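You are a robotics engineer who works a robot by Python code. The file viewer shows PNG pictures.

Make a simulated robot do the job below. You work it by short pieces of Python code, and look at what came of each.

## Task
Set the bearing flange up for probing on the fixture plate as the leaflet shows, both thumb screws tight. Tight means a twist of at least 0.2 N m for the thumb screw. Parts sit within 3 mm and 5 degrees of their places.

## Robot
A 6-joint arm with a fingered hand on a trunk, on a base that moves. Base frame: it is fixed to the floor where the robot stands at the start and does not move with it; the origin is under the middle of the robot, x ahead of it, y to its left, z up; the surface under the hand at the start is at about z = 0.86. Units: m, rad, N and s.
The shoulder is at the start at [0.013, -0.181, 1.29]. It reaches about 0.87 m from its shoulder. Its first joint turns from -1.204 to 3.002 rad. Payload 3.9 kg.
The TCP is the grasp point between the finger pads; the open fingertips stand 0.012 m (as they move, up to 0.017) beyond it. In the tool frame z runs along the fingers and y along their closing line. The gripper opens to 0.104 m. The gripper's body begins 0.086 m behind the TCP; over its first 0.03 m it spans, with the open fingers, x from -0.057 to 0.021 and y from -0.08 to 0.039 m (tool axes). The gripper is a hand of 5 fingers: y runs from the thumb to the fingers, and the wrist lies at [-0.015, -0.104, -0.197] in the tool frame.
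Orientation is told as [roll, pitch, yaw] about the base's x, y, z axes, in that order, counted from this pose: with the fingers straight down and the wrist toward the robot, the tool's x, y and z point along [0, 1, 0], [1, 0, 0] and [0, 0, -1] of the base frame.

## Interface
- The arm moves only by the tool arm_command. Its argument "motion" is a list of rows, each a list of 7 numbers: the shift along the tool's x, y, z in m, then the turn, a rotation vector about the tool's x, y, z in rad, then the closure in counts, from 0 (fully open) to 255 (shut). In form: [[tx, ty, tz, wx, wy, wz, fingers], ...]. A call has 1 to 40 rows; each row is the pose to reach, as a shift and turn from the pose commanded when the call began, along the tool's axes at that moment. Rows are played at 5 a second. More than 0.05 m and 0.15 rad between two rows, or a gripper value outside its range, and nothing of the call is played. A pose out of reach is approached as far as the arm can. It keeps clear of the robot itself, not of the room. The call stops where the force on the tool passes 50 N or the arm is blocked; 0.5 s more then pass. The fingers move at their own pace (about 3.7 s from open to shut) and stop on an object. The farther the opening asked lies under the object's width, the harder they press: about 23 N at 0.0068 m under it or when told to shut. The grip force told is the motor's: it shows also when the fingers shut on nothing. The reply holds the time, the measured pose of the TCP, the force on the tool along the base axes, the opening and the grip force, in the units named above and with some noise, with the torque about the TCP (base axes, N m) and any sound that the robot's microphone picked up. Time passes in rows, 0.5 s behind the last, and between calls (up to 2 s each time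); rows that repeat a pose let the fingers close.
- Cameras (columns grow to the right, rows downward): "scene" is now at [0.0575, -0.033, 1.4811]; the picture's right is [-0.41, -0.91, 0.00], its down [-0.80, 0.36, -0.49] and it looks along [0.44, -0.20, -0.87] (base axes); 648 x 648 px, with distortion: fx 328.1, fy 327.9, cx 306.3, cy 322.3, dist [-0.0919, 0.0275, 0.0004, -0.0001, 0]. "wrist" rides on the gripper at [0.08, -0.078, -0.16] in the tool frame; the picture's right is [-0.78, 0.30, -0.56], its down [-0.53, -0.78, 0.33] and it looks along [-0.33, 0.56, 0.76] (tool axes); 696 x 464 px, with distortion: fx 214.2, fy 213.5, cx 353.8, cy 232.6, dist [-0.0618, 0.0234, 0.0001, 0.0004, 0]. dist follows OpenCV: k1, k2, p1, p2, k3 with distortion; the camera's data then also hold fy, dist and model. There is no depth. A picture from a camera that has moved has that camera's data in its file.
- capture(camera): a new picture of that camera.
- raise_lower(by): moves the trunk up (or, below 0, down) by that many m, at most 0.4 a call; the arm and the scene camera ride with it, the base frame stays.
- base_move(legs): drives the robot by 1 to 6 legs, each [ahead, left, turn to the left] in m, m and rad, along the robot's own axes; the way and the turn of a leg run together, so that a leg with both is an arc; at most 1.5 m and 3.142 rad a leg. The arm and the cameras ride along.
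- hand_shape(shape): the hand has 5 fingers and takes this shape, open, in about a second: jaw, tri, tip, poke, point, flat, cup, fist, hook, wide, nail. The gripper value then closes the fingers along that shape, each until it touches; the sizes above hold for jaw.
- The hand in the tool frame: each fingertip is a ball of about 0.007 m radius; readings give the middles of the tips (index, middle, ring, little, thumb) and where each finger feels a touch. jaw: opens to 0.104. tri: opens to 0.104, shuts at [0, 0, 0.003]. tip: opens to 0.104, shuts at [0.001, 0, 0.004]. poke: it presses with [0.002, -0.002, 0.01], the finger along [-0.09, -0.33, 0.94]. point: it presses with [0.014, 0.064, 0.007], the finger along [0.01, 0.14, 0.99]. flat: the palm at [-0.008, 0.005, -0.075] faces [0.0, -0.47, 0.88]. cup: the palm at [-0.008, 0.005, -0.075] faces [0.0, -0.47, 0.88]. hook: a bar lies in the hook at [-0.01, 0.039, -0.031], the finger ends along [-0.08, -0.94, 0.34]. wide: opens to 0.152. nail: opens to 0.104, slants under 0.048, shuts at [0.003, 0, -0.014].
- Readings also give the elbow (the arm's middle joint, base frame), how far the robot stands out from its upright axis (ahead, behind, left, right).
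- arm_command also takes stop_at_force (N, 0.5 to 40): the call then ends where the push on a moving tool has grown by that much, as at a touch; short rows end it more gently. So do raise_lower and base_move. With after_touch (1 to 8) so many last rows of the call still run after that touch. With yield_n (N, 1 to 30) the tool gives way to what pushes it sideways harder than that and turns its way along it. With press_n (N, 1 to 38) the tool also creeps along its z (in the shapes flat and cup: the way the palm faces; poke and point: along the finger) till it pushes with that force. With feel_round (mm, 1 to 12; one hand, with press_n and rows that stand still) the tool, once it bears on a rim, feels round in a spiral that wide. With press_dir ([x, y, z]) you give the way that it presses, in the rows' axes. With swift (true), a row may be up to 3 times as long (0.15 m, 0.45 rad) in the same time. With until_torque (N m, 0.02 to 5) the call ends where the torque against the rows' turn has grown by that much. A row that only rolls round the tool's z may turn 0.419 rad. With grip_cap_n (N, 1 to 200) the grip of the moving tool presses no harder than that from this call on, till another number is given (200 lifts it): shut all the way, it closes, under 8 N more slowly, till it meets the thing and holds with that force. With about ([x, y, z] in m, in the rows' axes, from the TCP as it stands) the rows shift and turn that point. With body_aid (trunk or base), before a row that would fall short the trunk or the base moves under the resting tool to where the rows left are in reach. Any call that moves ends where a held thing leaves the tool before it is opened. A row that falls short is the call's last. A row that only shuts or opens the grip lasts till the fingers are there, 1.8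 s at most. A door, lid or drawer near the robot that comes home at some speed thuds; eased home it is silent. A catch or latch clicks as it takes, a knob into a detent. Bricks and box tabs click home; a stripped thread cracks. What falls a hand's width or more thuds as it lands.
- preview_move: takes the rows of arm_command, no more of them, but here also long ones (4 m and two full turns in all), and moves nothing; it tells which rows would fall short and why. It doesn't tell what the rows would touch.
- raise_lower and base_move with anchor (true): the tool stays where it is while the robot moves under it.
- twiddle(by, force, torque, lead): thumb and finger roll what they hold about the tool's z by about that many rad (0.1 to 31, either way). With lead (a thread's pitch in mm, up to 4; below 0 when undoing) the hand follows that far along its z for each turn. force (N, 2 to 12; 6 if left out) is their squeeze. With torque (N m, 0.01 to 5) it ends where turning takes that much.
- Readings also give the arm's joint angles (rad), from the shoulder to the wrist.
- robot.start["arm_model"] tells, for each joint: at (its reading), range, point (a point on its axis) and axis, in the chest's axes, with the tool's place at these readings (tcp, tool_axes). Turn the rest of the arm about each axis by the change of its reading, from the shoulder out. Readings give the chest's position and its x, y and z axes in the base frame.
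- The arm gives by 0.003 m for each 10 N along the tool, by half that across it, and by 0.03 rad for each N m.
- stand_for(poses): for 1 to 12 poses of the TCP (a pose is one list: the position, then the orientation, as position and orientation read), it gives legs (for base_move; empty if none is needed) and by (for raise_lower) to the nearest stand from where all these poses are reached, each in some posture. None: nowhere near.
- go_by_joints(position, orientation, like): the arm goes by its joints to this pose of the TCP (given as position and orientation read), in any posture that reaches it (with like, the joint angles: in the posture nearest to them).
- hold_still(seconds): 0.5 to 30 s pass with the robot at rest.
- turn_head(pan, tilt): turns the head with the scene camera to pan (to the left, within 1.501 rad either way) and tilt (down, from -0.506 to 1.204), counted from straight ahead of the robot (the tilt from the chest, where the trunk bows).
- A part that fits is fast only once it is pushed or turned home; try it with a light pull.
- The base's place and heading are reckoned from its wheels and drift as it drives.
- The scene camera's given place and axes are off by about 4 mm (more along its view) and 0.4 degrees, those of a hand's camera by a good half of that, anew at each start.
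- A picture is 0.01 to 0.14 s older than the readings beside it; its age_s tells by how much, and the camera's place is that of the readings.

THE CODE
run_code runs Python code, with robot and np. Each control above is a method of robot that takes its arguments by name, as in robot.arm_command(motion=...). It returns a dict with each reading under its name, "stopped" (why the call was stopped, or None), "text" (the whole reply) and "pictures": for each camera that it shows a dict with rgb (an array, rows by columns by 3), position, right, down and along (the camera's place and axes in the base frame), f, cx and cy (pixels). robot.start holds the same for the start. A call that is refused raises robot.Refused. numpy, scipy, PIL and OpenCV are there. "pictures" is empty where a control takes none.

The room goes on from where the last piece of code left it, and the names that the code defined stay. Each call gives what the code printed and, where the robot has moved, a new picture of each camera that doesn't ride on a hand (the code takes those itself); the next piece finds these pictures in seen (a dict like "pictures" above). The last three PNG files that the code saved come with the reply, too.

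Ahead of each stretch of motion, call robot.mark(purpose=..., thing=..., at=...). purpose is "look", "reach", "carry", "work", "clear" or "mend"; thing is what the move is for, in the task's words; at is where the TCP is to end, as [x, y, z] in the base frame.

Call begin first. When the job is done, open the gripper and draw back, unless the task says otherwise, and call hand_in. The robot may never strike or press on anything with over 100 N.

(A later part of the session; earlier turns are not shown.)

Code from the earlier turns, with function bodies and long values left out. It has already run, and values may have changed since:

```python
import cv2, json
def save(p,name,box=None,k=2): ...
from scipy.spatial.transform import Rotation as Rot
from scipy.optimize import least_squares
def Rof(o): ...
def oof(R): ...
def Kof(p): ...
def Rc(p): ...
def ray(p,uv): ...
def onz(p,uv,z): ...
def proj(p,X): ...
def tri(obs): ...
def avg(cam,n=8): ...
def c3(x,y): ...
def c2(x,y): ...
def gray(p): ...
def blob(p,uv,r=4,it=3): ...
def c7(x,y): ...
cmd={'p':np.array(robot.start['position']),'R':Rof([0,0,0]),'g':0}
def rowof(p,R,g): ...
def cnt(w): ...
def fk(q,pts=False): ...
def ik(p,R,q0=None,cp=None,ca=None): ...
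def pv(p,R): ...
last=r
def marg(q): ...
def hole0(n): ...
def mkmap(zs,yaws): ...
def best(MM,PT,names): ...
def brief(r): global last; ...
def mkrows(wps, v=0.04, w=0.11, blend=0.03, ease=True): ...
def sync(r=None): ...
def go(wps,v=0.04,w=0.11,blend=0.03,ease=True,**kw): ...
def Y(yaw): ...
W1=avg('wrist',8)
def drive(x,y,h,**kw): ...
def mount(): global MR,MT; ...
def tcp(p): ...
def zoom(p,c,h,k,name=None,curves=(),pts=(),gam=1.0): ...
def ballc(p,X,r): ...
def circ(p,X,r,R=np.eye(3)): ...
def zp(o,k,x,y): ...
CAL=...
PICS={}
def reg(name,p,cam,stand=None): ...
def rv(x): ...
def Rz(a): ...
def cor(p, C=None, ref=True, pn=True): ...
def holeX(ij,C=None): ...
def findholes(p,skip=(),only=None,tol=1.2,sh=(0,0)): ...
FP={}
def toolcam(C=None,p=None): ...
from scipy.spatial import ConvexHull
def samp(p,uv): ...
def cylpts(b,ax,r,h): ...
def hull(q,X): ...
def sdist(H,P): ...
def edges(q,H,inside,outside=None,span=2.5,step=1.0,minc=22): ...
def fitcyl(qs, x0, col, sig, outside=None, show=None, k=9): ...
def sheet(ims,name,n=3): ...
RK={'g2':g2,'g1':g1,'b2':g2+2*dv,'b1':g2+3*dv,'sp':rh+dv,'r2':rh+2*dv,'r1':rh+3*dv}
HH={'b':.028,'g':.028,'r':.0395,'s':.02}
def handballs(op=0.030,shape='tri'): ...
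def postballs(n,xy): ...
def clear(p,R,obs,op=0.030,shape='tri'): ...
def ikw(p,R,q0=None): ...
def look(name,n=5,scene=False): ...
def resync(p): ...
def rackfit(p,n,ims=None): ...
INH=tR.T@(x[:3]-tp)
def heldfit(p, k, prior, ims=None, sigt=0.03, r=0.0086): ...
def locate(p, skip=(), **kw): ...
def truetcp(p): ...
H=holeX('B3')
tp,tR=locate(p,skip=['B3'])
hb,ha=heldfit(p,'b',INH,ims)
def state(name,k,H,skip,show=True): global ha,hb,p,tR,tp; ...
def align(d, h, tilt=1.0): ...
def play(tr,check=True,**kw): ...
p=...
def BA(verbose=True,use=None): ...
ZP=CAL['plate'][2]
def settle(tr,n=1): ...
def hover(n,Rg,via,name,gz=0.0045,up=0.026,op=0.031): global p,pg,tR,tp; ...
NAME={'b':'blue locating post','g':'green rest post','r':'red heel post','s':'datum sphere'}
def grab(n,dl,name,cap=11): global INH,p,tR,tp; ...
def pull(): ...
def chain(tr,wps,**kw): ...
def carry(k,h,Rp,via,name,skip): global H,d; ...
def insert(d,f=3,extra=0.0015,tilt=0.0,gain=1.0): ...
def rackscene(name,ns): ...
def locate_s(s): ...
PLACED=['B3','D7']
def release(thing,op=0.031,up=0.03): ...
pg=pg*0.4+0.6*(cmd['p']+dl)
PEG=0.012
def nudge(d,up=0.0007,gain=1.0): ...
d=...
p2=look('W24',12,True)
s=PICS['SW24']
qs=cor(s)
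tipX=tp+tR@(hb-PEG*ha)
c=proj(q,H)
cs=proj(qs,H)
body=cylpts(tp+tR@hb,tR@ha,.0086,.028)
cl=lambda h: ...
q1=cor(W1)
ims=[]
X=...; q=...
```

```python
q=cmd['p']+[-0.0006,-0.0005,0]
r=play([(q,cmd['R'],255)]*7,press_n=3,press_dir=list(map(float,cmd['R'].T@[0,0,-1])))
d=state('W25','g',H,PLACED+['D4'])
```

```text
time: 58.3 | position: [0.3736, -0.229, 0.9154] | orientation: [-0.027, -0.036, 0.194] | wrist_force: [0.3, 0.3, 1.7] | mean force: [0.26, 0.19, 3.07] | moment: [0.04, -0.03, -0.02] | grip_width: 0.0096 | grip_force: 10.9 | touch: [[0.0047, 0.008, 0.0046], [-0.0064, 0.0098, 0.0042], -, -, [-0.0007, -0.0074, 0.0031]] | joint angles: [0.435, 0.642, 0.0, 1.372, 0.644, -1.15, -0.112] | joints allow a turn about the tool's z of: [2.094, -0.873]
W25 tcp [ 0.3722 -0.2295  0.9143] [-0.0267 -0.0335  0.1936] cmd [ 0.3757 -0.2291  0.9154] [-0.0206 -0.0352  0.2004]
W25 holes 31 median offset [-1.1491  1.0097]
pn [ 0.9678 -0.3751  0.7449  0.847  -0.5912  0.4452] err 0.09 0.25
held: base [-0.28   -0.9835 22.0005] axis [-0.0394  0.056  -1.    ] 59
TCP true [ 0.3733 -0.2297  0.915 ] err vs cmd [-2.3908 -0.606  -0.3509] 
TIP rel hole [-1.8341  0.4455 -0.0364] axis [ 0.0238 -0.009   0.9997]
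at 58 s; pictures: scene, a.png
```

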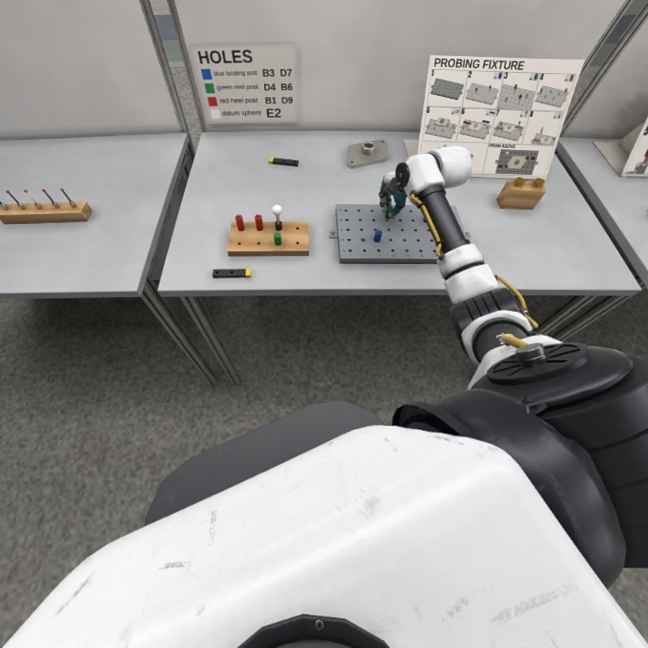

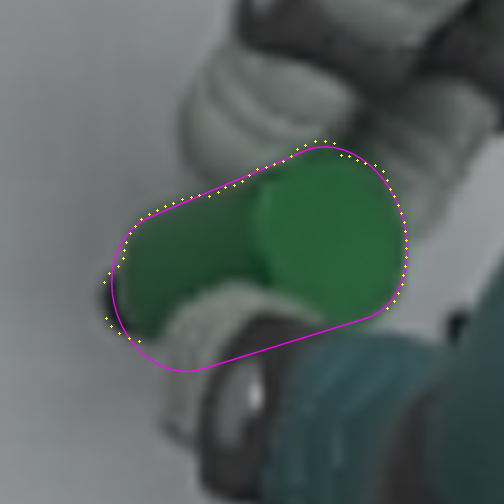

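```python
def feel(mm=3,f=4,n=3):
    return play([(cmd['p'].copy(),cmd['R'],cmd['g'])]*n,press_n=f,feel_round=mm,press_dir=list(map(float,cmd['R'].T@[0,0,-1])))
r=feel(); d=state('W26','g',H,PLACED+['D4'])
```

```text
time: 68.3 | position: [0.3731, -0.2294, 0.9049] | orientation: [-0.015, -0.02, 0.198] | wrist_force: [-0.4, 0.7, 1.4] | mean force: [0.22, 0.16, 1.46] | moment: [0.02, 0.0, 0.04] | grip_width: 0.0101 | grip_force: 10.8 | touch: [[0.0051, 0.0083, 0.0039], [-0.0064, 0.0085, 0.0032], -, -, [-0.0013, -0.0069, 0.0028]] | joint angles: [0.447, 0.63, 0.0, 1.33, 0.649, -1.141, -0.136] | joints allow a turn about the tool's z of: [2.094, -0.873] | the tool went since the first touch: [0.0002, -0.0004, -0.0114] | stopped in row 3: it sank and bears again, or is held from two sides; the commanded pose is now the measured one
W26 tcp [ 0.3735 -0.2301  0.9059] [-0.0169 -0.0202  0.1973] cmd [ 0.3752 -0.2295  0.9049] [-0.0206 -0.0352  0.2004]
W26 holes 30 median offset [1.1623 0.0716]
pn [ 0.3774  0.0652 -2.2145  0.6537  1.3802 -0.8734] err 0.1 0.28
held: base [-0.607   0.0316 22.0708] axis [-0.0254  0.0108 -1.    ] 62
TCP true [ 0.3736 -0.23    0.9035] err vs cmd [-1.6429 -0.542  -1.4047] 
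TIP rel hole [ -0.5372   0.1577 -11.6402] axis [-0.0062 -0.0108  0.9999]
at 68 s; pictures: scene, a.png
```

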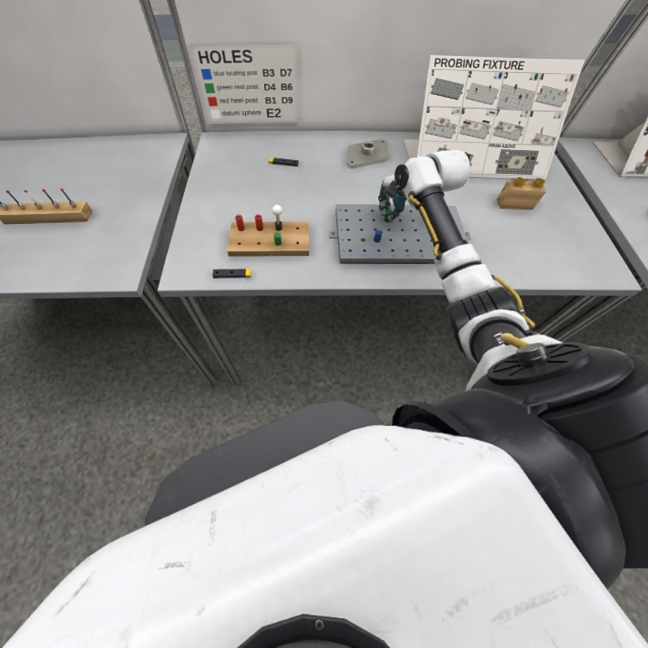

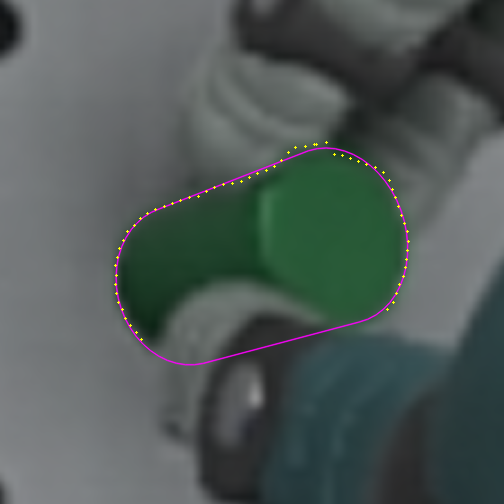

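```python
def aftersync():
    cmd['p']=(np.array(last['position'])+tp)/2; cmd['R']=Rot.from_matrix([Rof(last['orientation']),tR]).mean().as_matrix()
aftersync(); PLACED.append('D4')
def fitball(qs,X0,r0):
    x=np.r_[X0,r0]; white=lambda c:c.min()>150
    for span in(4,3,2.25):
        E=[]
        for q in qs:
            Hh=ballc(q,x[:3],x[3])[:-1]; Hh=Hh[ConvexHull(Hh).vertices]; thr=samp(q,Hh.mean(0)[None])[0].min()*0.84
            E.append(edges(q,Hh,lambda c:c.min()>thr,None,span))
        def f(x):
            o=[]
            for q,e in zip(qs,E):
                if len(e): Hh=ballc(q,x[:3],x[3])[:-1]; o.append(sdist(Hh[ConvexHull(Hh).vertices],e))
            return np.concatenate(o)
        x=least_squares(f,x,x_scale=1e-3,loss='soft_l1',f_scale=.4).x
    return x,[len(e) for e in E]
xs,ne=fitball([cor(PICS[n]) for n in('S0','SW7','S3')],[*RK['sp'],.943],.011); print(xs,ne,RK['sp'])
O=np.vstack([postballs(k,RK[k]) for k in('r1','r2','sp')])
z=ZP+0.028-0.004; out=[]
print('      '+''.join('%8.1f'%y for y in np.arange(-1.2,1.81,0.2)))
for roll in(-0.35,-0.25,0,0.25,0.35):
    s=''
    for y in np.arange(-1.2,1.81,0.2):
        R=Y(y)@rv([0,roll,0]); P=np.r_[RK['g1'],z]-R[:,1]*.001-np.r_[R[:2,2],0]*.0035
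        s+='%4d/%3d'%(1000*min(clear(P+[0,0,h],R,O,.027) for h in(0,.01,.02,.03,.04)),max(-99,100*min(ikw(P,R)[1],ikw(P+[0,0,.06],R)[1])))
    print('%5.2f '%roll+s)
```

```text
[0.4017 0.0501 0.9455 0.0102] [35, 24, 25] [0.402 0.05 ]
          -1.2    -1.0    -0.8    -0.6    -0.4    -0.2    -0.0     0.2     0.4     0.6     0.8     1.0     1.2     1.4     1.6     1.8
-0.35   -7/-99 -11/ -5 -10/  1  -5/  0  -9/ -2  -6/ -4   0/ -5   4/ -4   6/ -1   8/  3  11/  9  14/ 16  15/ 23  16/ 30  15/ 33  15/ 25
-0.25   -1/ -6  -7/  2  -9/  1  -6/  0  -7/ -2  -8/ -3  -4/ -2   2/  0   3/  3   4/  8   6/ 14   8/ 21   9/ 27   9/ 33   9/ 27  10/ 19
 0.00   10/  2   3/  0  -1/ -1  -4/ -1  -3/  0  -5/  2  -9/  5  -7/ 11  -1/ 16  -5/ 22  -5/ 28  -6/ 33  -6/ 30  -6/ 24  -5/ 17  -1/  7
 0.25   15/ -5  11/ -5   7/ -3   2/  0  -1/  3  -2/  9  -6/ 16 -13/ 23 -11/ 30  -7/ 36 -15/ 31 -13/ 25 -15/ 16 -16/ -4 -13/-99  -3/-99
 0.35   15/ -8  12/ -7   8/ -4   5/  0   1/  6  -2/ 13  -3/ 21 -11/ 28 -15/ 35 -10/ 34 -15/ 27 -16/ 18 -11/  2 -13/-99 -11/-99  -4/-99
at 68 s; pictures: none, as the robot has not moved
```

```python
for y in(-1.1,-1.2,-1.3,-1.5):
    R=Y(y); P=np.r_[RK['g1'],z]
    print(y,round(1000*min(clear(P+[0,0,h],R,O,.031) for h in(0,.01,.02,.03,.04))),ikw(P,R)[0],robot.preview_move(motion=[rowof(cmd['p']+[0,0,.07],cmd['R'],180),rowof(P+[0,0,.075],R,180),rowof(P+[0,0.004,0],R,180)])['text'].split('\n')[0])
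```

```text
-1.1 7 [ 0.7297 -0.2349  0.      0.9359 -0.8181 -1.5783  1.4234] every row is in reach
-1.2 10 [ 0.7703 -0.2338  0.      0.862  -0.816  -1.6196  1.5328] every row is in reach
-1.3 14 [ 0.8152 -0.2313  0.      0.7812 -0.804  -1.6583  1.6438] every row is in reach
-1.5 21 [ 0.9224 -0.2226  0.      0.5884 -0.7491 -1.7195  1.875 ] every row is in reach
at 68 s; pictures: scene
```

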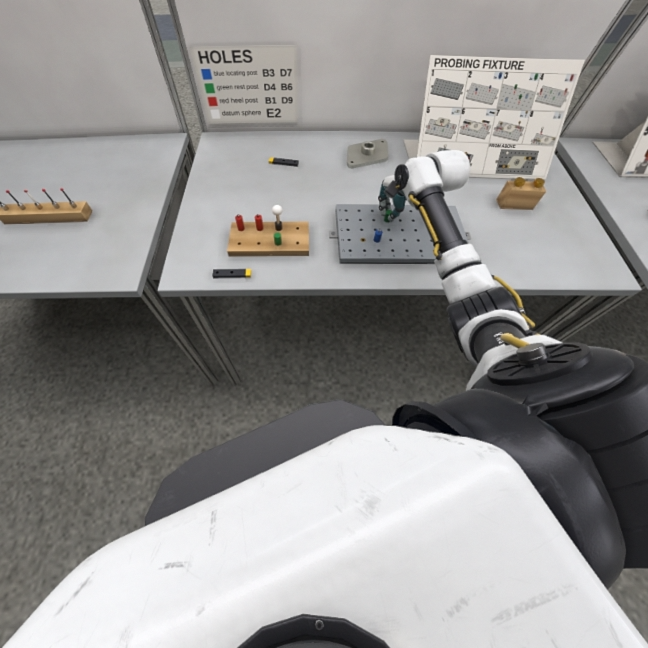

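```python
release(NAME['g'])
Rg=Y(-1.22); dl=hover('g1',Rg,[(cmd['p']+[-0.005,0.02,0.04],Y(0.05),None),([0.335,0.0,0.978],Y(-1.15),None)],'W27')
```

```text
time: 70.5 | position: [0.3725, -0.2313, 0.934] | orientation: [-0.018, -0.021, 0.194] | wrist_force: [0.0, -0.2, 0.4] | moment: [0.01, 0.0, -0.01] | grip_width: 0.0321 | grip_force: 0.1 | joint angles: [0.457, 0.661, 0.0, 1.396, 0.663, -1.208, -0.098] | joints allow a turn about the tool's z of: [2.094, -0.873]
time: 74.6 | position: [0.3535, 0.0615, 0.9291] | orientation: [0.005, -0.003, -1.223] | wrist_force: [0.2, 0.4, 0.3] | moment: [0.01, 0.0, -0.02] | grip_width: 0.0321 | grip_force: 0.0 | joint angles: [0.787, -0.246, 0.0, 0.908, -0.829, -1.677, 1.515] | joints allow a turn about the tool's z of: [0.524, -3.142]
W27 tcp [0.3548 0.0607 0.9279] [ 0.0066  0.0002 -1.2215] cmd [0.3527 0.0616 0.9306] [ 0.    0.   -1.22]
g1 [0.356  0.0613 0.8811 0.0088 0.0277] d [2.764 1.064] [80]
to go [  0.6511   1.9845 -23.2775]
b.png origin 275 210 k 6
at 75 s; pictures: scene, b.png
```

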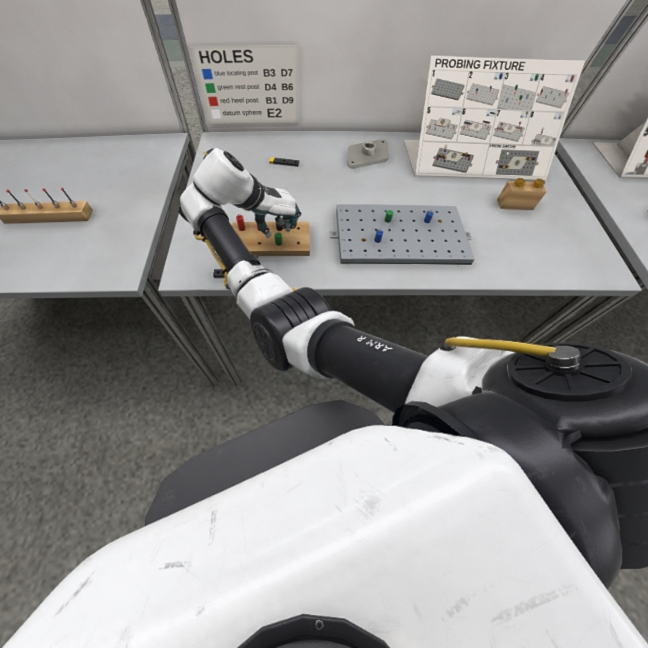

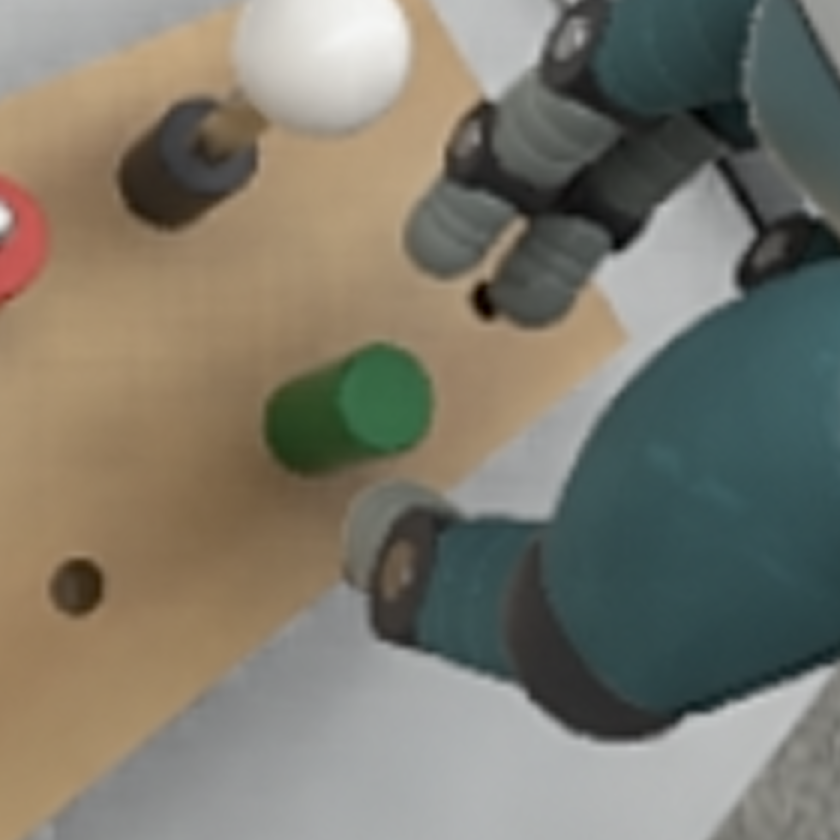

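```python
RK['b2']=np.array([0.3626,0.1072]); RK['rh']=FP['rh'][:2]; EMPTY=['rh','b1','b2','g2']
def findspot(p,X,rad=0.0036,sd=12):
    q=cor(p); g=gray(p); c=(X-q['position'])@Rc(q)
    if c[2]<0.02 or np.hypot(c[0],c[1])/c[2]>2: return None
    uv=proj(q,X); r=np.linalg.norm(circ(q,X,rad)-uv,axis=1).max(); b=blob(p,uv,r+1.5,6)
    if b is None: return None
    ring=circ(q,X,rad*(r+2.2)/r+0.001)+(b-uv)
    if ring.min()<1 or ring[:,0].max()>g.shape[1]-2 or ring[:,1].max()>g.shape[0]-2: return None
    return b if samp(p,ring).std(0).max()<sd else None
def locate2(p,extra):
    CAL['pn'].pop(p['name'],None); findholes(p,PLACED)
    X=[holeX(k) for k in p['holes']]; uv=list(p['holes'].values()); k=0
    for a in extra:
        b=findspot(p,a)
        if b is not None: X.append(a); uv.append(b); k+=1
    if not X: return truetcp(p)
    def f(n):
        C=dict(CAL); C['pn']={p['name']:n}
        return np.r_[(proj(cor(p,C),X)-np.array(uv)).ravel()/0.3,n/([.0015]*3+[.002]*3)]
    s=least_squares(f,np.zeros(6),x_scale=1e-3,loss='soft_l1'); CAL['pn'][p['name']]=s.x
    print('extra',k,'pn',s.x*1000,'maxerr',abs(s.fun[:-6]).max()*.3); return truetcp(p)
def rackfit(p,n,ims=None):
    x,ne=fitcyl([cor(p)],[*RK[n],ZP,.0086,HH[n[0]],0,0],n[0],[.01,.01,1e-4,.0003,.0005,1e-4,1e-4],show=ims); print(n,x[:5],'d',(x[:2]-RK[n])*1000,ne); return x
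def rloc(p): return locate2(p,[np.r_[RK[n],ZP] for n in EMPTY])
def hover(n,Rg,via,name,gz=0.0045,up=0.022,op=0.031):
    global p,tp,tR,pg
    off=-Rg[:,1]*0.001-np.r_[Rg[:2,2],0]*0.0035; pg=np.r_[RK[n],ZP+HH[n[0]]-gz]+off
    robot.mark(purpose='reach',thing=NAME[n[0]],at=list(pg))
    play(mkrows(via+[(pg+[0,0,0.062],Rg,cnt(op)),(pg+[0,0,up+.008],None,None)],v=0.035)+[(pg+[0,0,up+.003],Rg,cnt(op)),(pg+[0,0,up],Rg,cnt(op))])
    p=look(name,4); tp,tR=rloc(p); x=rackfit(p,n)
    tg=np.r_[x[:2],pg[2]]+off*[1,1,0]; print('true',tp,'to go',(tg-tp)*1000)
    zoom(p,(345,280),(70,70),5,'b.png',gam=.8); return tg-tp
def grab(n,dl,name,cap=11):
    global p,tp,tR,INH
    tg=0.3*pg+0.7*(cmd['p']+dl); R=cmd['R']
    r=play(mkrows([(tg,None,None)],v=0.009)+[(tg,R,255),(tg,R,255)],grip_cap_n=cap); print(r['fingertips'])
    p=look(name,3); tp,tR=rloc(p); x=rackfit(p,n); INH=tR.T@(x[:3]-tp); print('INH',INH*1000); EMPTY.append(n)
    return 0.007<r['grip_width']<0.02
tp,tR=rloc(p); x=rackfit(p,'g1'); dl=np.r_[x[:2],pg[2]]-Rg[:,1]*0.001-tp; print(tp,dl*1000)
if grab('g1',dl,'W28'):
    carry('g','B6',Y(-0.75),[([0.325,-0.05,0.975],Y(-1.1),None)],'W29',PLACED)
```

```text
W27 holes 26 median offset [-1.0612 -1.2719]
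extra 2 pn [-2.9479 -1.0787 -0.573  -0.5887  0.9508 -1.1124] maxerr 0.41197381589307724
g1 [0.3529 0.0604 0.8811 0.0088 0.0277] d [-0.3638  0.1632] [80]
[0.3516 0.0596 0.9274] [  0.9059   1.7324 -22.8098]
time: 77.8 | position: [0.3543, 0.0635, 0.9056] | orientation: [0.005, -0.003, -1.222] | wrist_force: [0.9, -1.5, 0.5] | mean force: [0.88, -0.39, 0.34] | moment: [0.03, -0.02, -0.01] | grip_width: 0.0091 | grip_force: 8.0 | touch: [[0.0048, 0.0061, 0.0055], [-0.0056, 0.0078, 0.0041], -, -, [0.0001, -0.0085, 0.0034]] | joint angles: [0.78, -0.243, 0.0, 0.848, -0.826, -1.628, 1.562] | joints allow a turn about the tool's z of: [0.524, -2.967]
[[0.0081, 0.0105, 0.0052], [-0.008, 0.0131, 0.0043], [-0.0253, -0.0076, -0.0622], [-0.0361, -0.0087, -0.0681], [0.0001, -0.0132, 0.0033]]
W28 tcp [0.3556 0.0635 0.9049] [ 0.007  -0.0016 -1.2202] cmd [0.3533 0.0629 0.9068] [ 0.    0.   -1.22]
W28 holes 30 median offset [-1.3303 -1.3605]
extra 2 pn [-3.0646 -2.1662 -0.1147  0.3159  0.8625 -1.959 ] maxerr 0.45337611340633543
g1 [0.351  0.0614 0.8811 0.0092 0.0272] d [-2.2055  1.1489] [58]
INH [-1.307  -0.3349 23.6773]
time: 83.4 | position: [0.2935, -0.2852, 0.9203] | orientation: [0.001, -0.007, -0.753] | wrist_force: [-0.8, -1.2, 0.8] | moment: [0.02, 0.01, -0.05] | grip_width: 0.0095 | grip_force: 8.2 | touch: [[0.006, 0.0048, 0.0045], [-0.0061, 0.0083, 0.0033], -, -, [-0.0008, -0.0089, 0.003]] | joint angles: [0.204, 0.66, 0.0, 1.632, 0.12, -1.445, 0.977] | joints allow a turn about the tool's z of: [1.745, -2.269]
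[[0.0091, 0.0094, 0.0041], [-0.0091, 0.0123, 0.0041], [-0.0248, -0.0049, -0.0653], [-0.0366, -0.0043, -0.0716], [0.0001, -0.0132, 0.0033]]
W29 tcp [ 0.2934 -0.2842  0.9198] [ 0.0005 -0.0031 -0.755 ] cmd [ 0.2933 -0.2846  0.9218] [ 0.    0.   -0.75]
W29 holes 28 median offset [-1.9102 -0.8627]
pn [-0.8633 -1.6466 -0.3386  0.727   0.5515  0.4593] err 0.09 0.51
held: base [-0.4217 -0.2389 23.6489] axis [-0.0631 -0.0064 -1.    ] 58
TCP true [ 0.2925 -0.2858  0.9194] err vs cmd [-0.7496 -1.1389 -2.3803] 
TIP rel hole [ 0.5713 -0.0931  2.6721] axis [-0.0499 -0.0404  0.9979]
at 83 s; pictures: scene, a.png
```

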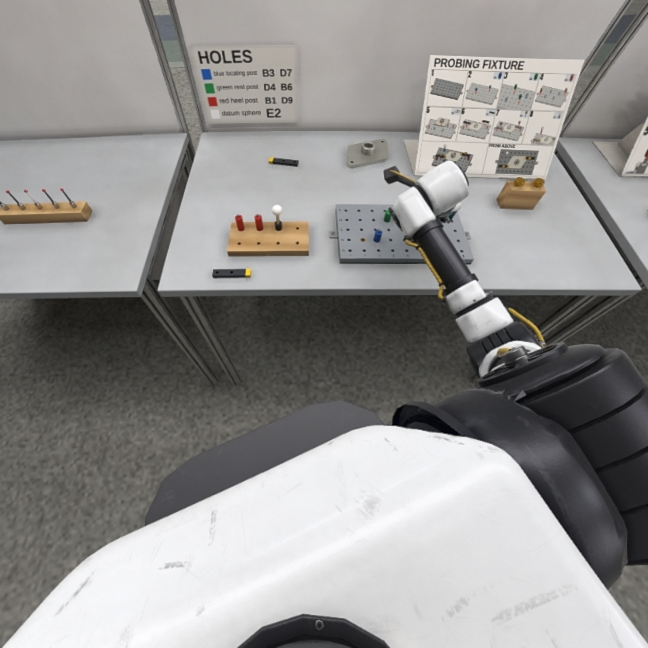

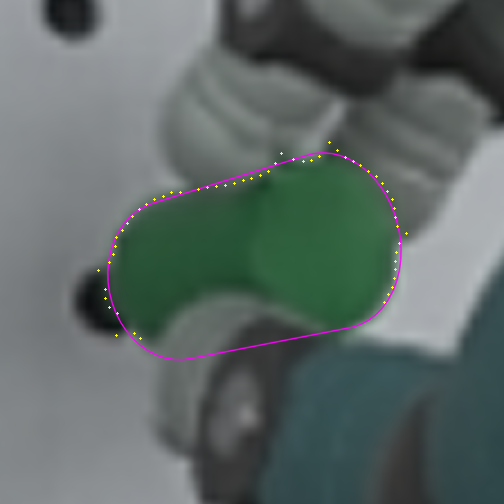

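```python
def seat(k,h,name,tilt=0.0,gain=0.7):
    global d
    r=insert(d,tilt=tilt,gain=gain,f=3.5); d=state(name,k,H,PLACED+[h])
    if d[2]>-0.004 and np.hypot(*d[:2])<0.003:
        r=feel(); d=state(name+'f',k,H,PLACED+[h]); aftersync()
seat('g','B6','W30',tilt=0.3)
```

```text
time: 85.0 | position: [0.2943, -0.2836, 0.9157] | orientation: [-0.018, -0.003, -0.754] | wrist_force: [-0.3, 0.6, -0.4] | moment: [0.03, 0.0, 0.0] | grip_width: 0.0084 | grip_force: 9.5 | touch: [[0.0056, 0.0049, 0.0046], [-0.0058, 0.0082, 0.0039], -, -, [-0.0007, -0.0093, 0.0028]] | joint angles: [0.22, 0.639, 0.0, 1.611, 0.094, -1.45, 0.955] | joints allow a turn about the tool's z of: [1.745, -2.094] | stopped in row 5: the force on the tool changed by as much as was asked; the commanded pose now lies on the row's line, as far along as the tool got
W30 tcp [ 0.2955 -0.2825  0.916 ] [-0.017  -0.003  -0.7528] cmd [ 0.2934 -0.2841  0.9157] [-0.0191  0.0027 -0.75  ]
W30 holes 24 median offset [-3.4827 -1.7151]
pn [-1.3316 -2.7034 -0.1839  1.0421  2.6735 -1.4591] err 0.1 0.3
held: base [-0.2998 -1.4441 23.5642] axis [-0.0792  0.0411 -1.    ] 61
TCP true [ 0.2935 -0.2851  0.9157] err vs cmd [ 0.1358 -0.9574  0.0117] 
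TIP rel hole [ 0.0078  1.5888 -0.8942] axis [-0.0122 -0.0722  0.9973]
time: 103.3 | position: [0.2949, -0.2824, 0.9028] | orientation: [-0.017, -0.009, -0.751] | wrist_force: [2.0, -1.0, 3.1] | mean force: [0.66, 0.74, 2.55] | moment: [-0.01, 0.02, 0.02] | grip_width: 0.0095 | grip_force: 11.4 | touch: [[0.0048, 0.0057, 0.0046], [-0.0054, 0.0088, 0.0031], -, -, [-0.0027, -0.0079, 0.003]] | joint angles: [0.211, 0.62, 0.0, 1.588, 0.072, -1.419, 0.956] | joints allow a turn about the tool's z of: [1.745, -2.094] | the tool went since the first touch: [0.0004, 0.0007, -0.0004]
W30f tcp [ 0.2941 -0.2831  0.9035] [-0.02   -0.0058 -0.7533] cmd [ 0.294  -0.2829  0.9028] [-0.0191  0.0027 -0.75  ]
W30f holes 26 median offset [-1.5266 -0.1853]
pn [-0.6311 -1.4862  0.3042  2.33   -1.4476  0.1825] err 0.14 0.35
held: base [-1.9316 -0.8336 23.1879] axis [-0.0457  0.0518 -1.    ] 55
TCP true [ 0.2937 -0.2842  0.9035] err vs cmd [-0.2953 -1.2845  0.7196] 
TIP rel hole [ -0.7133   0.5556 -12.7005] axis [ 0.0144 -0.0524  0.9985]
at 103 s; pictures: scene, a.png
```

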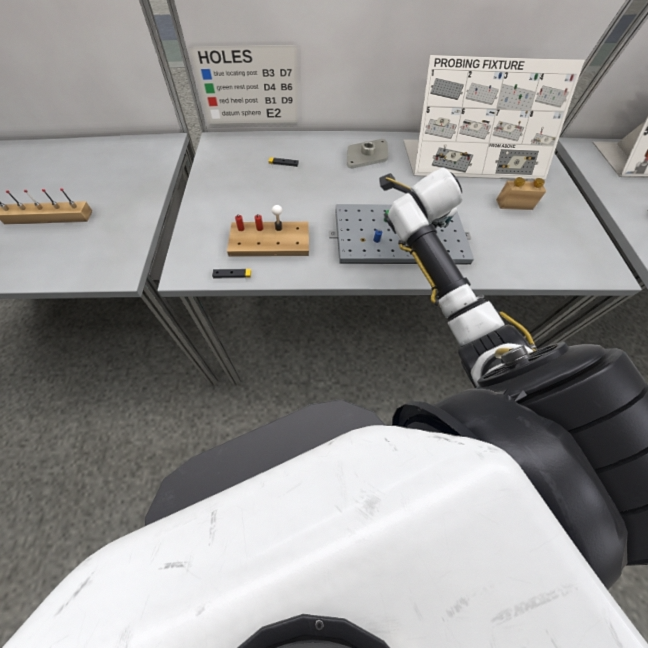

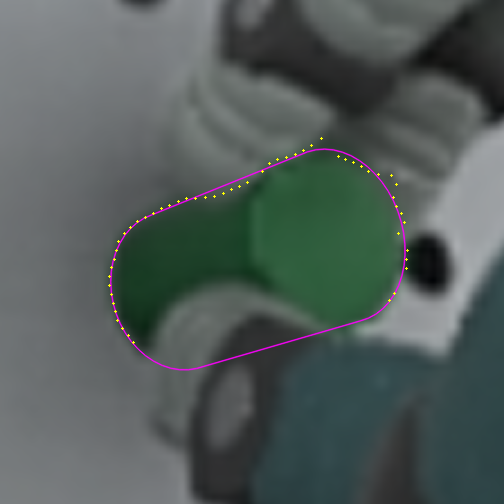

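```python
PLACED.append('B6')
release(NAME['g'])
Rg=Y(0.55); dl=hover('r1',Rg,[(cmd['p']+[0.005,0.02,0.042],Y(-0.6),None),([0.345,0.07,0.99],Y(0.45),None)],'W31',gz=0.009,up=0.03)
s=reg('S4',avg('scene',6),'scene'); zoom(s,(400,232),(75,40),8,'a.png',gam=.8);
```

```text
time: 105.2 | position: [0.2935, -0.2811, 0.9322] | orientation: [-0.017, -0.004, -0.754] | wrist_force: [0.5, 0.0, -0.4] | moment: [-0.01, -0.03, 0.01] | grip_width: 0.0332 | grip_force: 0.1 | joint angles: [0.23, 0.658, 0.0, 1.649, 0.113, -1.496, 0.955] | joints allow a turn about the tool's z of: [1.745, -2.269]
time: 109.9 | position: [0.4188, 0.1431, 0.9404] | orientation: [0.004, -0.004, 0.549] | wrist_force: [-0.2, 0.2, 0.7] | moment: [0.03, -0.03, 0.03] | grip_width: 0.0332 | grip_force: 0.0 | joint angles: [0.834, -0.117, 0.0, 1.052, 0.091, -1.25, -0.269] | joints allow a turn about the tool's z of: [1.396, -0.698]
W31 tcp [0.4187 0.1448 0.9409] [ 0.007  -0.0015  0.5473] cmd [0.4195 0.1433 0.9416] [0.   0.   0.55]
extra 5 pn [-1.1392 -1.0805 -0.7049 -1.1594  0.3342  2.7684] maxerr 0.4304468912098969
r1 [0.4207 0.1441 0.8811 0.0085 0.0403] d [0.3018 0.2347] [79]
true [0.4176 0.1439 0.9402] to go [  2.2633  -0.3014 -28.5758]
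b.png origin 275 210 k 5
a.png origin 325 192 k 8
at 110 s; pictures: scene, b.png, a.png
```

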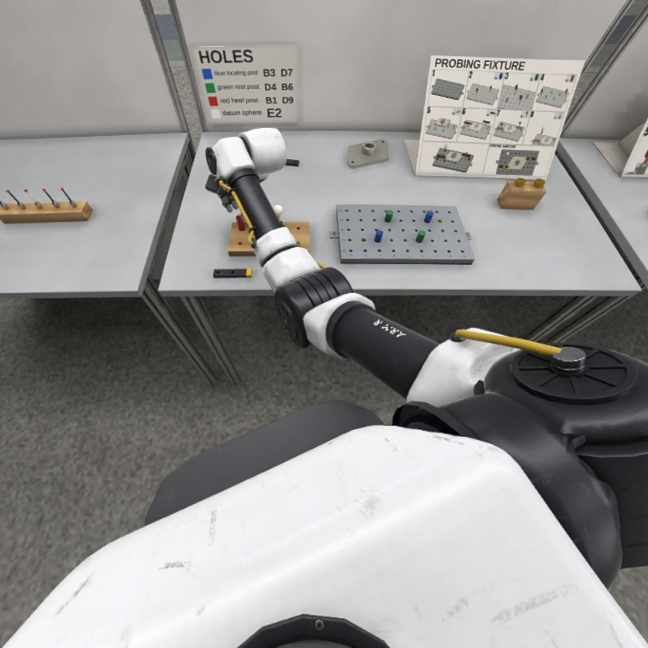

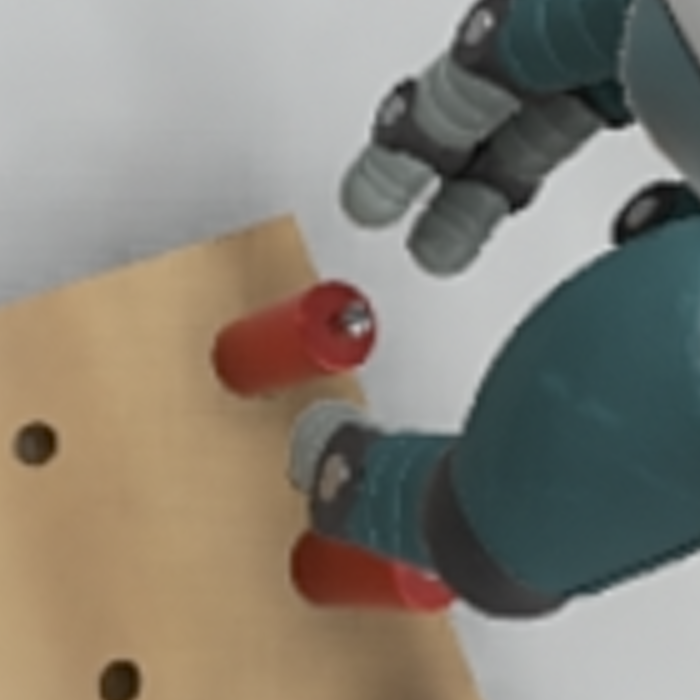

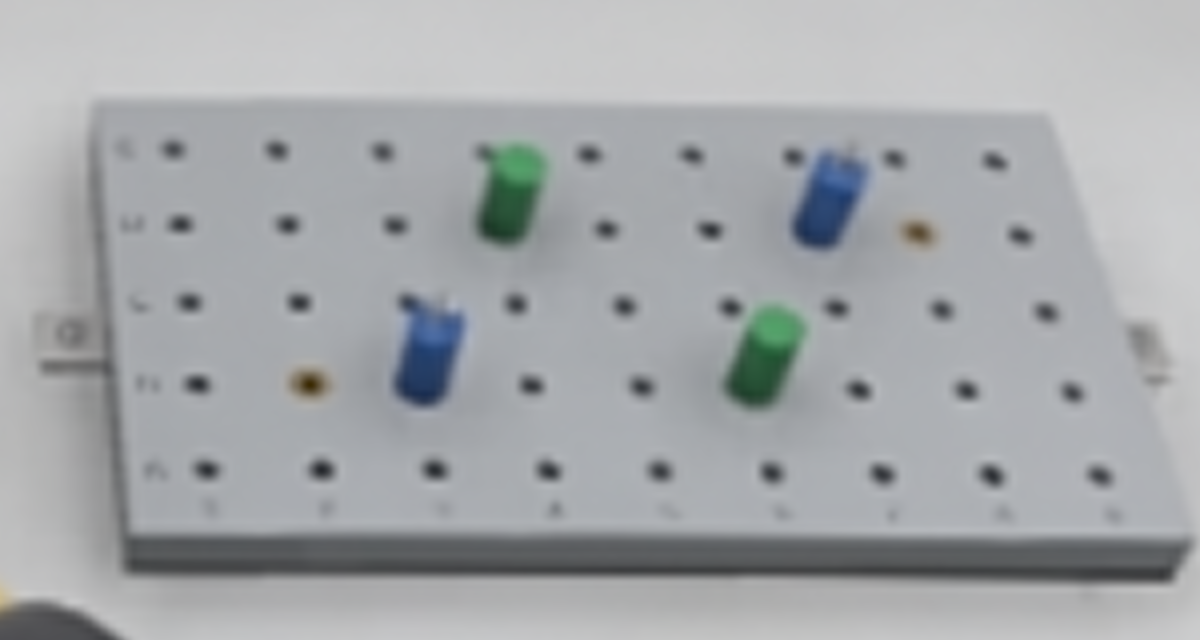

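```python
HH['r']=0.040
if grab('r1',dl,'W32'):
    carry('r','B1',Y(0.4),[([0.35,0.095,0.985],Y(0.53),None)],'W33',PLACED)
def pegview(name='c.png'):
    q=cor(p); zoom(p,proj(q,H)+[3,0],10,20,name,[circ(q,H,.0038)],gam=.6)
pegview()
```

```text
time: 113.5 | position: [0.4201, 0.143, 0.9132] | orientation: [0.004, -0.004, 0.549] | wrist_force: [0.1, -0.3, -0.2] | mean force: [0.22, -0.05, 0.09] | moment: [0.02, 0.01, -0.03] | grip_width: 0.0132 | grip_force: 8.5 | touch: [[0.0046, 0.007, 0.0035], [-0.0061, 0.0095, 0.004], -, -, [-0.0009, -0.0076, 0.0023]] | joint angles: [0.819, -0.112, 0.0, 0.988, 0.098, -1.169, -0.281] | joints allow a turn about the tool's z of: [1.396, -0.524]
[[0.0079, 0.0106, 0.0034], [-0.0093, 0.0129, 0.0047], [-0.0248, -0.0089, -0.0622], [-0.0361, -0.0088, -0.067], [-0.0002, -0.0128, 0.0021]]
W32 tcp [0.4188 0.1441 0.9121] [ 0.0055 -0.0004  0.5484] cmd [0.4211 0.1431 0.9126] [0.   0.   0.55]
extra 4 pn [-0.692  -0.5982 -1.0334 -0.8406  0.1997  1.2345] maxerr 0.4328428379923253
r1 [0.4193 0.1436 0.8811 0.0076 0.0394] d [-1.1136 -0.2185] [58]
INH [-0.6228  1.0915 29.9807]
time: 118.1 | position: [0.3229, -0.1131, 0.9272] | orientation: [0.003, 0.002, 0.402] | wrist_force: [0.0, -0.5, -0.1] | moment: [-0.01, 0.05, 0.02] | grip_width: 0.012 | grip_force: 11.0 | touch: [[0.0051, 0.0075, 0.0031], [-0.0067, 0.0091, 0.0046], -, -, [-0.0007, -0.0068, 0.0022]] | joint angles: [0.34, 0.501, 0.0, 1.703, 0.595, -1.374, -0.105] | joints allow a turn about the tool's z of: [2.443, -1.571]
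[[0.0091, 0.0102, 0.003], [-0.0099, 0.0135, 0.004], [-0.0249, -0.0038, -0.0651], [-0.0368, -0.0046, -0.0712], [-0.0002, -0.0128, 0.0021]]
W33 tcp [ 0.3232 -0.1131  0.9263] [0.0019 0.0042 0.402 ] cmd [ 0.3262 -0.1138  0.9281] [0.  0.  0.4]
W33 holes 18 median offset [-0.0289  0.7043]
pn [ 0.3317  0.4761  0.3374  0.3767 -0.053   0.4679] err 0.04 0.15
held: base [-1.5107  0.49   29.9545] axis [-0.0112 -0.0122 -1.    ] 61
TCP true [ 0.3236 -0.1126  0.9266] err vs cmd [-2.5679  1.2278 -1.417 ] 
TIP rel hole [-2.8833  0.3779  3.6057] axis [-0.0022 -0.0155  0.9999]
c.png origin 323 269 k 20
at 118 s; pictures: scene, a.png, c.png
```

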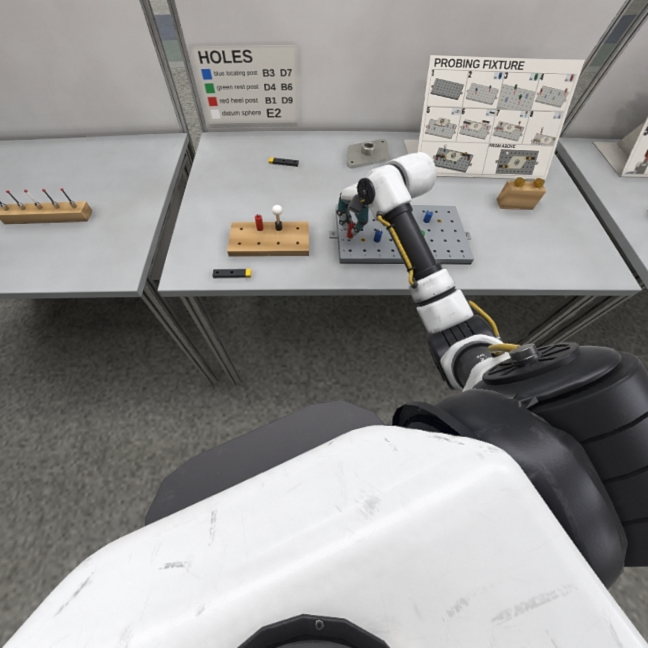

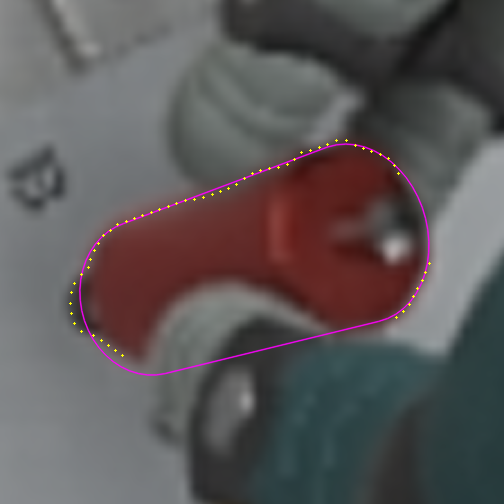

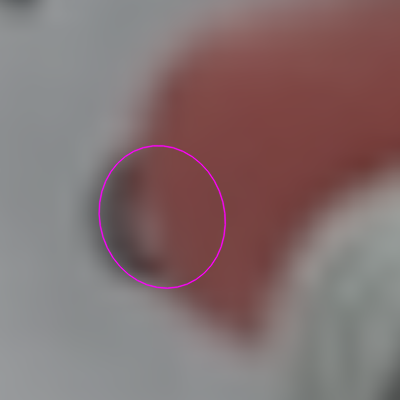

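```python
def down(R=None): return list(map(float,(cmd['R'] if R is None else R).T@[0,0,-1]))
def sink(d,gain=0.6,f=3.5,n=7):
    q=cmd['p']+[-d[0]*gain,-d[1]*gain,0]
    return play([(q,cmd['R'],cmd['g'])]*n,press_n=f,press_dir=down())
def seat(k,h,name):
    global d
    sk=PLACED+[h]
    if np.hypot(*d[:2])>0.0008:
        nudge(d,up=-max(d[2]-0.002,0),gain=0.9); d=state(name+'a',k,H,sk); pegview()
    if np.hypot(*d[:2])>0.0016: return
    sink(d); d=state(name,k,H,sk)
seat('r','B1','W34')
```

```text
time: 118.7 | position: [0.3272, -0.1124, 0.9263] | orientation: [0.004, 0.002, 0.402] | wrist_force: [-0.7, -0.5, -0.3] | moment: [-0.01, 0.01, -0.01] | grip_width: 0.012 | grip_force: 11.2 | touch: [[0.0053, 0.0072, 0.0032], [-0.0069, 0.0094, 0.0035], -, -, [-0.0017, -0.0073, 0.002]] | joint angles: [0.349, 0.494, 0.0, 1.686, 0.593, -1.37, -0.113] | joints allow a turn about the tool's z of: [2.443, -1.571]
W34a tcp [ 0.3264 -0.1121  0.9261] [0.0016 0.0031 0.4022] cmd [ 0.3288 -0.1141  0.9265] [0.  0.  0.4]
W34a holes 17 median offset [0.5995 0.1701]
pn [ 0.2239 -0.5107 -0.9746  1.0718  0.4167  0.2416] err 0.05 0.16
held: base [-1.7685  0.5944 29.9663] axis [-0.005  -0.0152 -1.    ] 57
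TCP true [ 0.3266 -0.1124  0.9251] err vs cmd [-2.1727  1.7091 -1.3961] 
TIP rel hole [0.3931 0.3049 2.0075] axis [-0.0081 -0.0118  0.9999]
c.png origin 322 271 k 20
time: 120.4 | position: [0.325, -0.1125, 0.9168] | orientation: [0.004, 0.004, 0.402] | wrist_force: [-1.2, 0.2, 0.5] | mean force: [-0.18, 0.12, 0.2] | moment: [-0.03, 0.02, 0.04] | grip_width: 0.0121 | grip_force: 11.0 | touch: [[0.0041, 0.0064, 0.0037], [-0.0071, 0.0096, 0.0043], -, -, [-0.0003, -0.0074, 0.0021]] | joint angles: [0.34, 0.489, 0.0, 1.674, 0.588, -1.351, -0.122] | joints allow a turn about the tool's z of: [2.793, -1.571]
W34 tcp [ 0.3255 -0.1131  0.9171] [0.0038 0.0039 0.4016] cmd [ 0.3285 -0.1143  0.9168] [0.  0.  0.4]
W34 holes 14 median offset [0.1376 0.2873]
pn [-0.039   0.3878 -0.2773 -0.9528 -0.096   0.8766] err 0.07 0.12
held: base [-2.0021  1.0251 29.96  ] axis [-0.0048 -0.0247 -1.    ] 63
TCP true [ 0.3256 -0.1128  0.9169] err vs cmd [-2.9719  1.5511  0.0622] 
TIP rel hole [-0.0948 -0.0522 -6.1874] axis [-0.0158 -0.0151  0.9998]
at 120 s; pictures: scene, c.png, a.png
```

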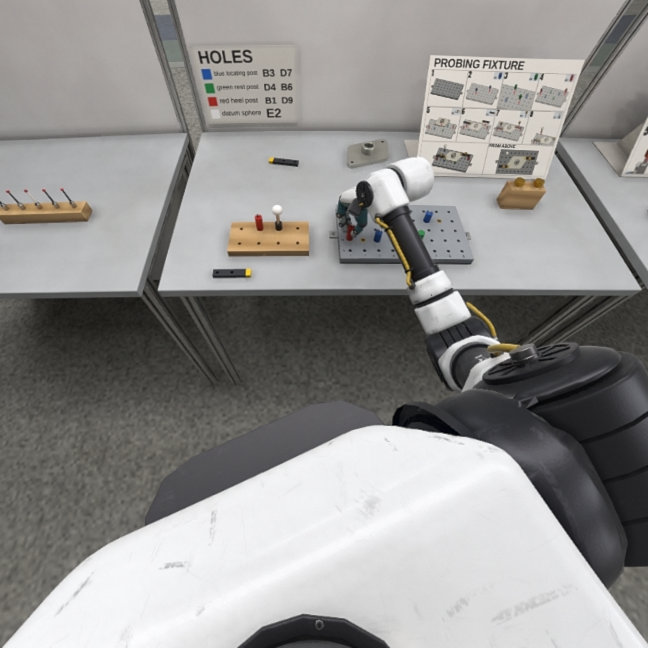

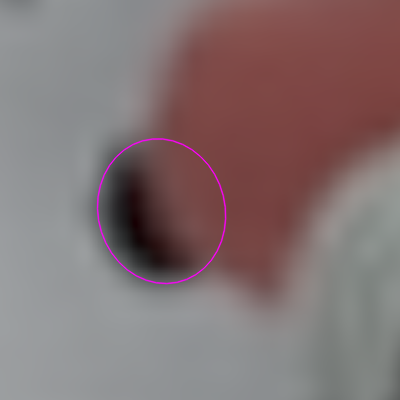

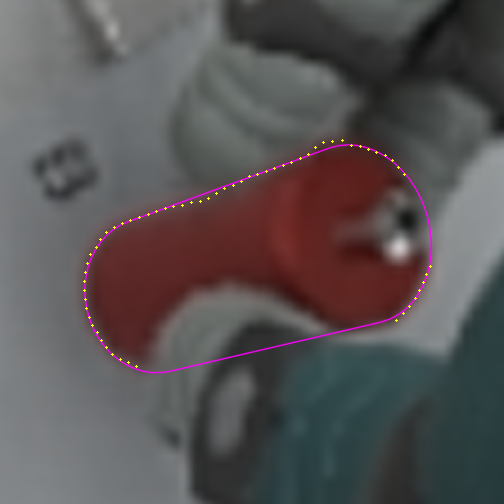

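```python
def home(k,h,name):
    global d
    tot=d[2]+PEG+0.002; p0=cmd['p'].copy(); n=max(2,int(np.ceil(tot/0.0025)))
    play([(p0-[0,0,tot*(i+1)/n],cmd['R'],255) for i in range(n)],stop_at_force=6); d=state(name,k,H,PLACED+[h],False)
    return d[2]<-0.011
if home('r','B1','W35'):
    PLACED.append('B1'); cmd['p']=cmd['p']+[-.0018,.0009,-.0005]
    release(NAME['r'],up=.035)
    Rg=Y(0.55); dl=hover('r2',Rg,[(cmd['p']+[0.003,0.015,0.04],None,None),([0.365,0.07,0.985],Rg,None)],'W36',gz=0.006,up=0.028)
    O=postballs('sp',RK['sp']); print('clear',clear(pg,Rg,O,.033))
```

```text
time: 121.5 | position: [0.3256, -0.1133, 0.9114] | orientation: [0.002, 0.003, 0.405] | wrist_force: [0.2, -0.2, 1.5] | moment: [-0.01, 0.02, -0.01] | grip_width: 0.0121 | grip_force: 11.2 | touch: [[0.0044, 0.0071, 0.0028], [-0.0063, 0.0094, 0.0041], -, -, [-0.001, -0.0073, 0.0016]] | joint angles: [0.335, 0.482, 0.0, 1.662, 0.583, -1.335, -0.131] | joints allow a turn about the tool's z of: [2.793, -1.571]
W35 tcp [ 0.325  -0.1127  0.91  ] [0.0007 0.0033 0.4022] cmd [ 0.3285 -0.1143  0.909 ] [0.  0.  0.4]
W35 holes 12 median offset [-0.6582  0.919 ]
pn [ 0.9374  0.2288  0.2408 -0.4742 -0.3905 -0.0255] err 0.05 0.11
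held: base [-2.3417  0.7378 29.8721] axis [ 0.0001 -0.0093 -1.    ] 64
TCP true [ 0.326  -0.1126  0.9103] err vs cmd [-2.5721  1.7274  1.2983] 
TIP rel hole [  0.1152  -0.5156 -12.6715] axis [-0.0057 -0.0025  1.    ]
time: 123.4 | position: [0.3272, -0.1128, 0.9451] | orientation: [0.003, 0.001, 0.403] | wrist_force: [-0.6, -0.3, 0.0] | moment: [0.03, 0.02, -0.01] | grip_width: 0.0332 | grip_force: 0.0 | joint angles: [0.368, 0.515, 0.0, 1.719, 0.609, -1.414, -0.091] | joints allow a turn about the tool's z of: [2.269, -1.571]
time: 126.3 | position: [0.41, 0.0985, 0.9456] | orientation: [0.008, 0.0, 0.549] | wrist_force: [0.9, 1.2, 0.6] | moment: [-0.03, -0.03, 0.01] | grip_width: 0.0332 | grip_force: 0.0 | joint angles: [0.777, -0.035, 0.0, 1.187, 0.169, -1.333, -0.3] | joints allow a turn about the tool's z of: [1.745, -0.873]
W36 tcp [0.4085 0.0978 0.9441] [0.0049 0.003  0.5482] cmd [0.4106 0.0966 0.9431] [0.   0.   0.55]
W36 holes 1 median offset [-0.4387  1.5307]
extra 6 pn [ 1.1327  0.5654 -0.4043 -1.7432 -0.1326  1.9899] maxerr 0.3326704865729937
r2 [0.4111 0.0972 0.8811 0.0086 0.04  ] d [-0.311   0.0684] [78]
true [0.4097 0.0983 0.9437] to go [  0.5901  -1.5955 -28.651 ]
b.png origin 275 210 k 5
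clear 0.01178987255962544
at 126 s; pictures: scene, b.png
```

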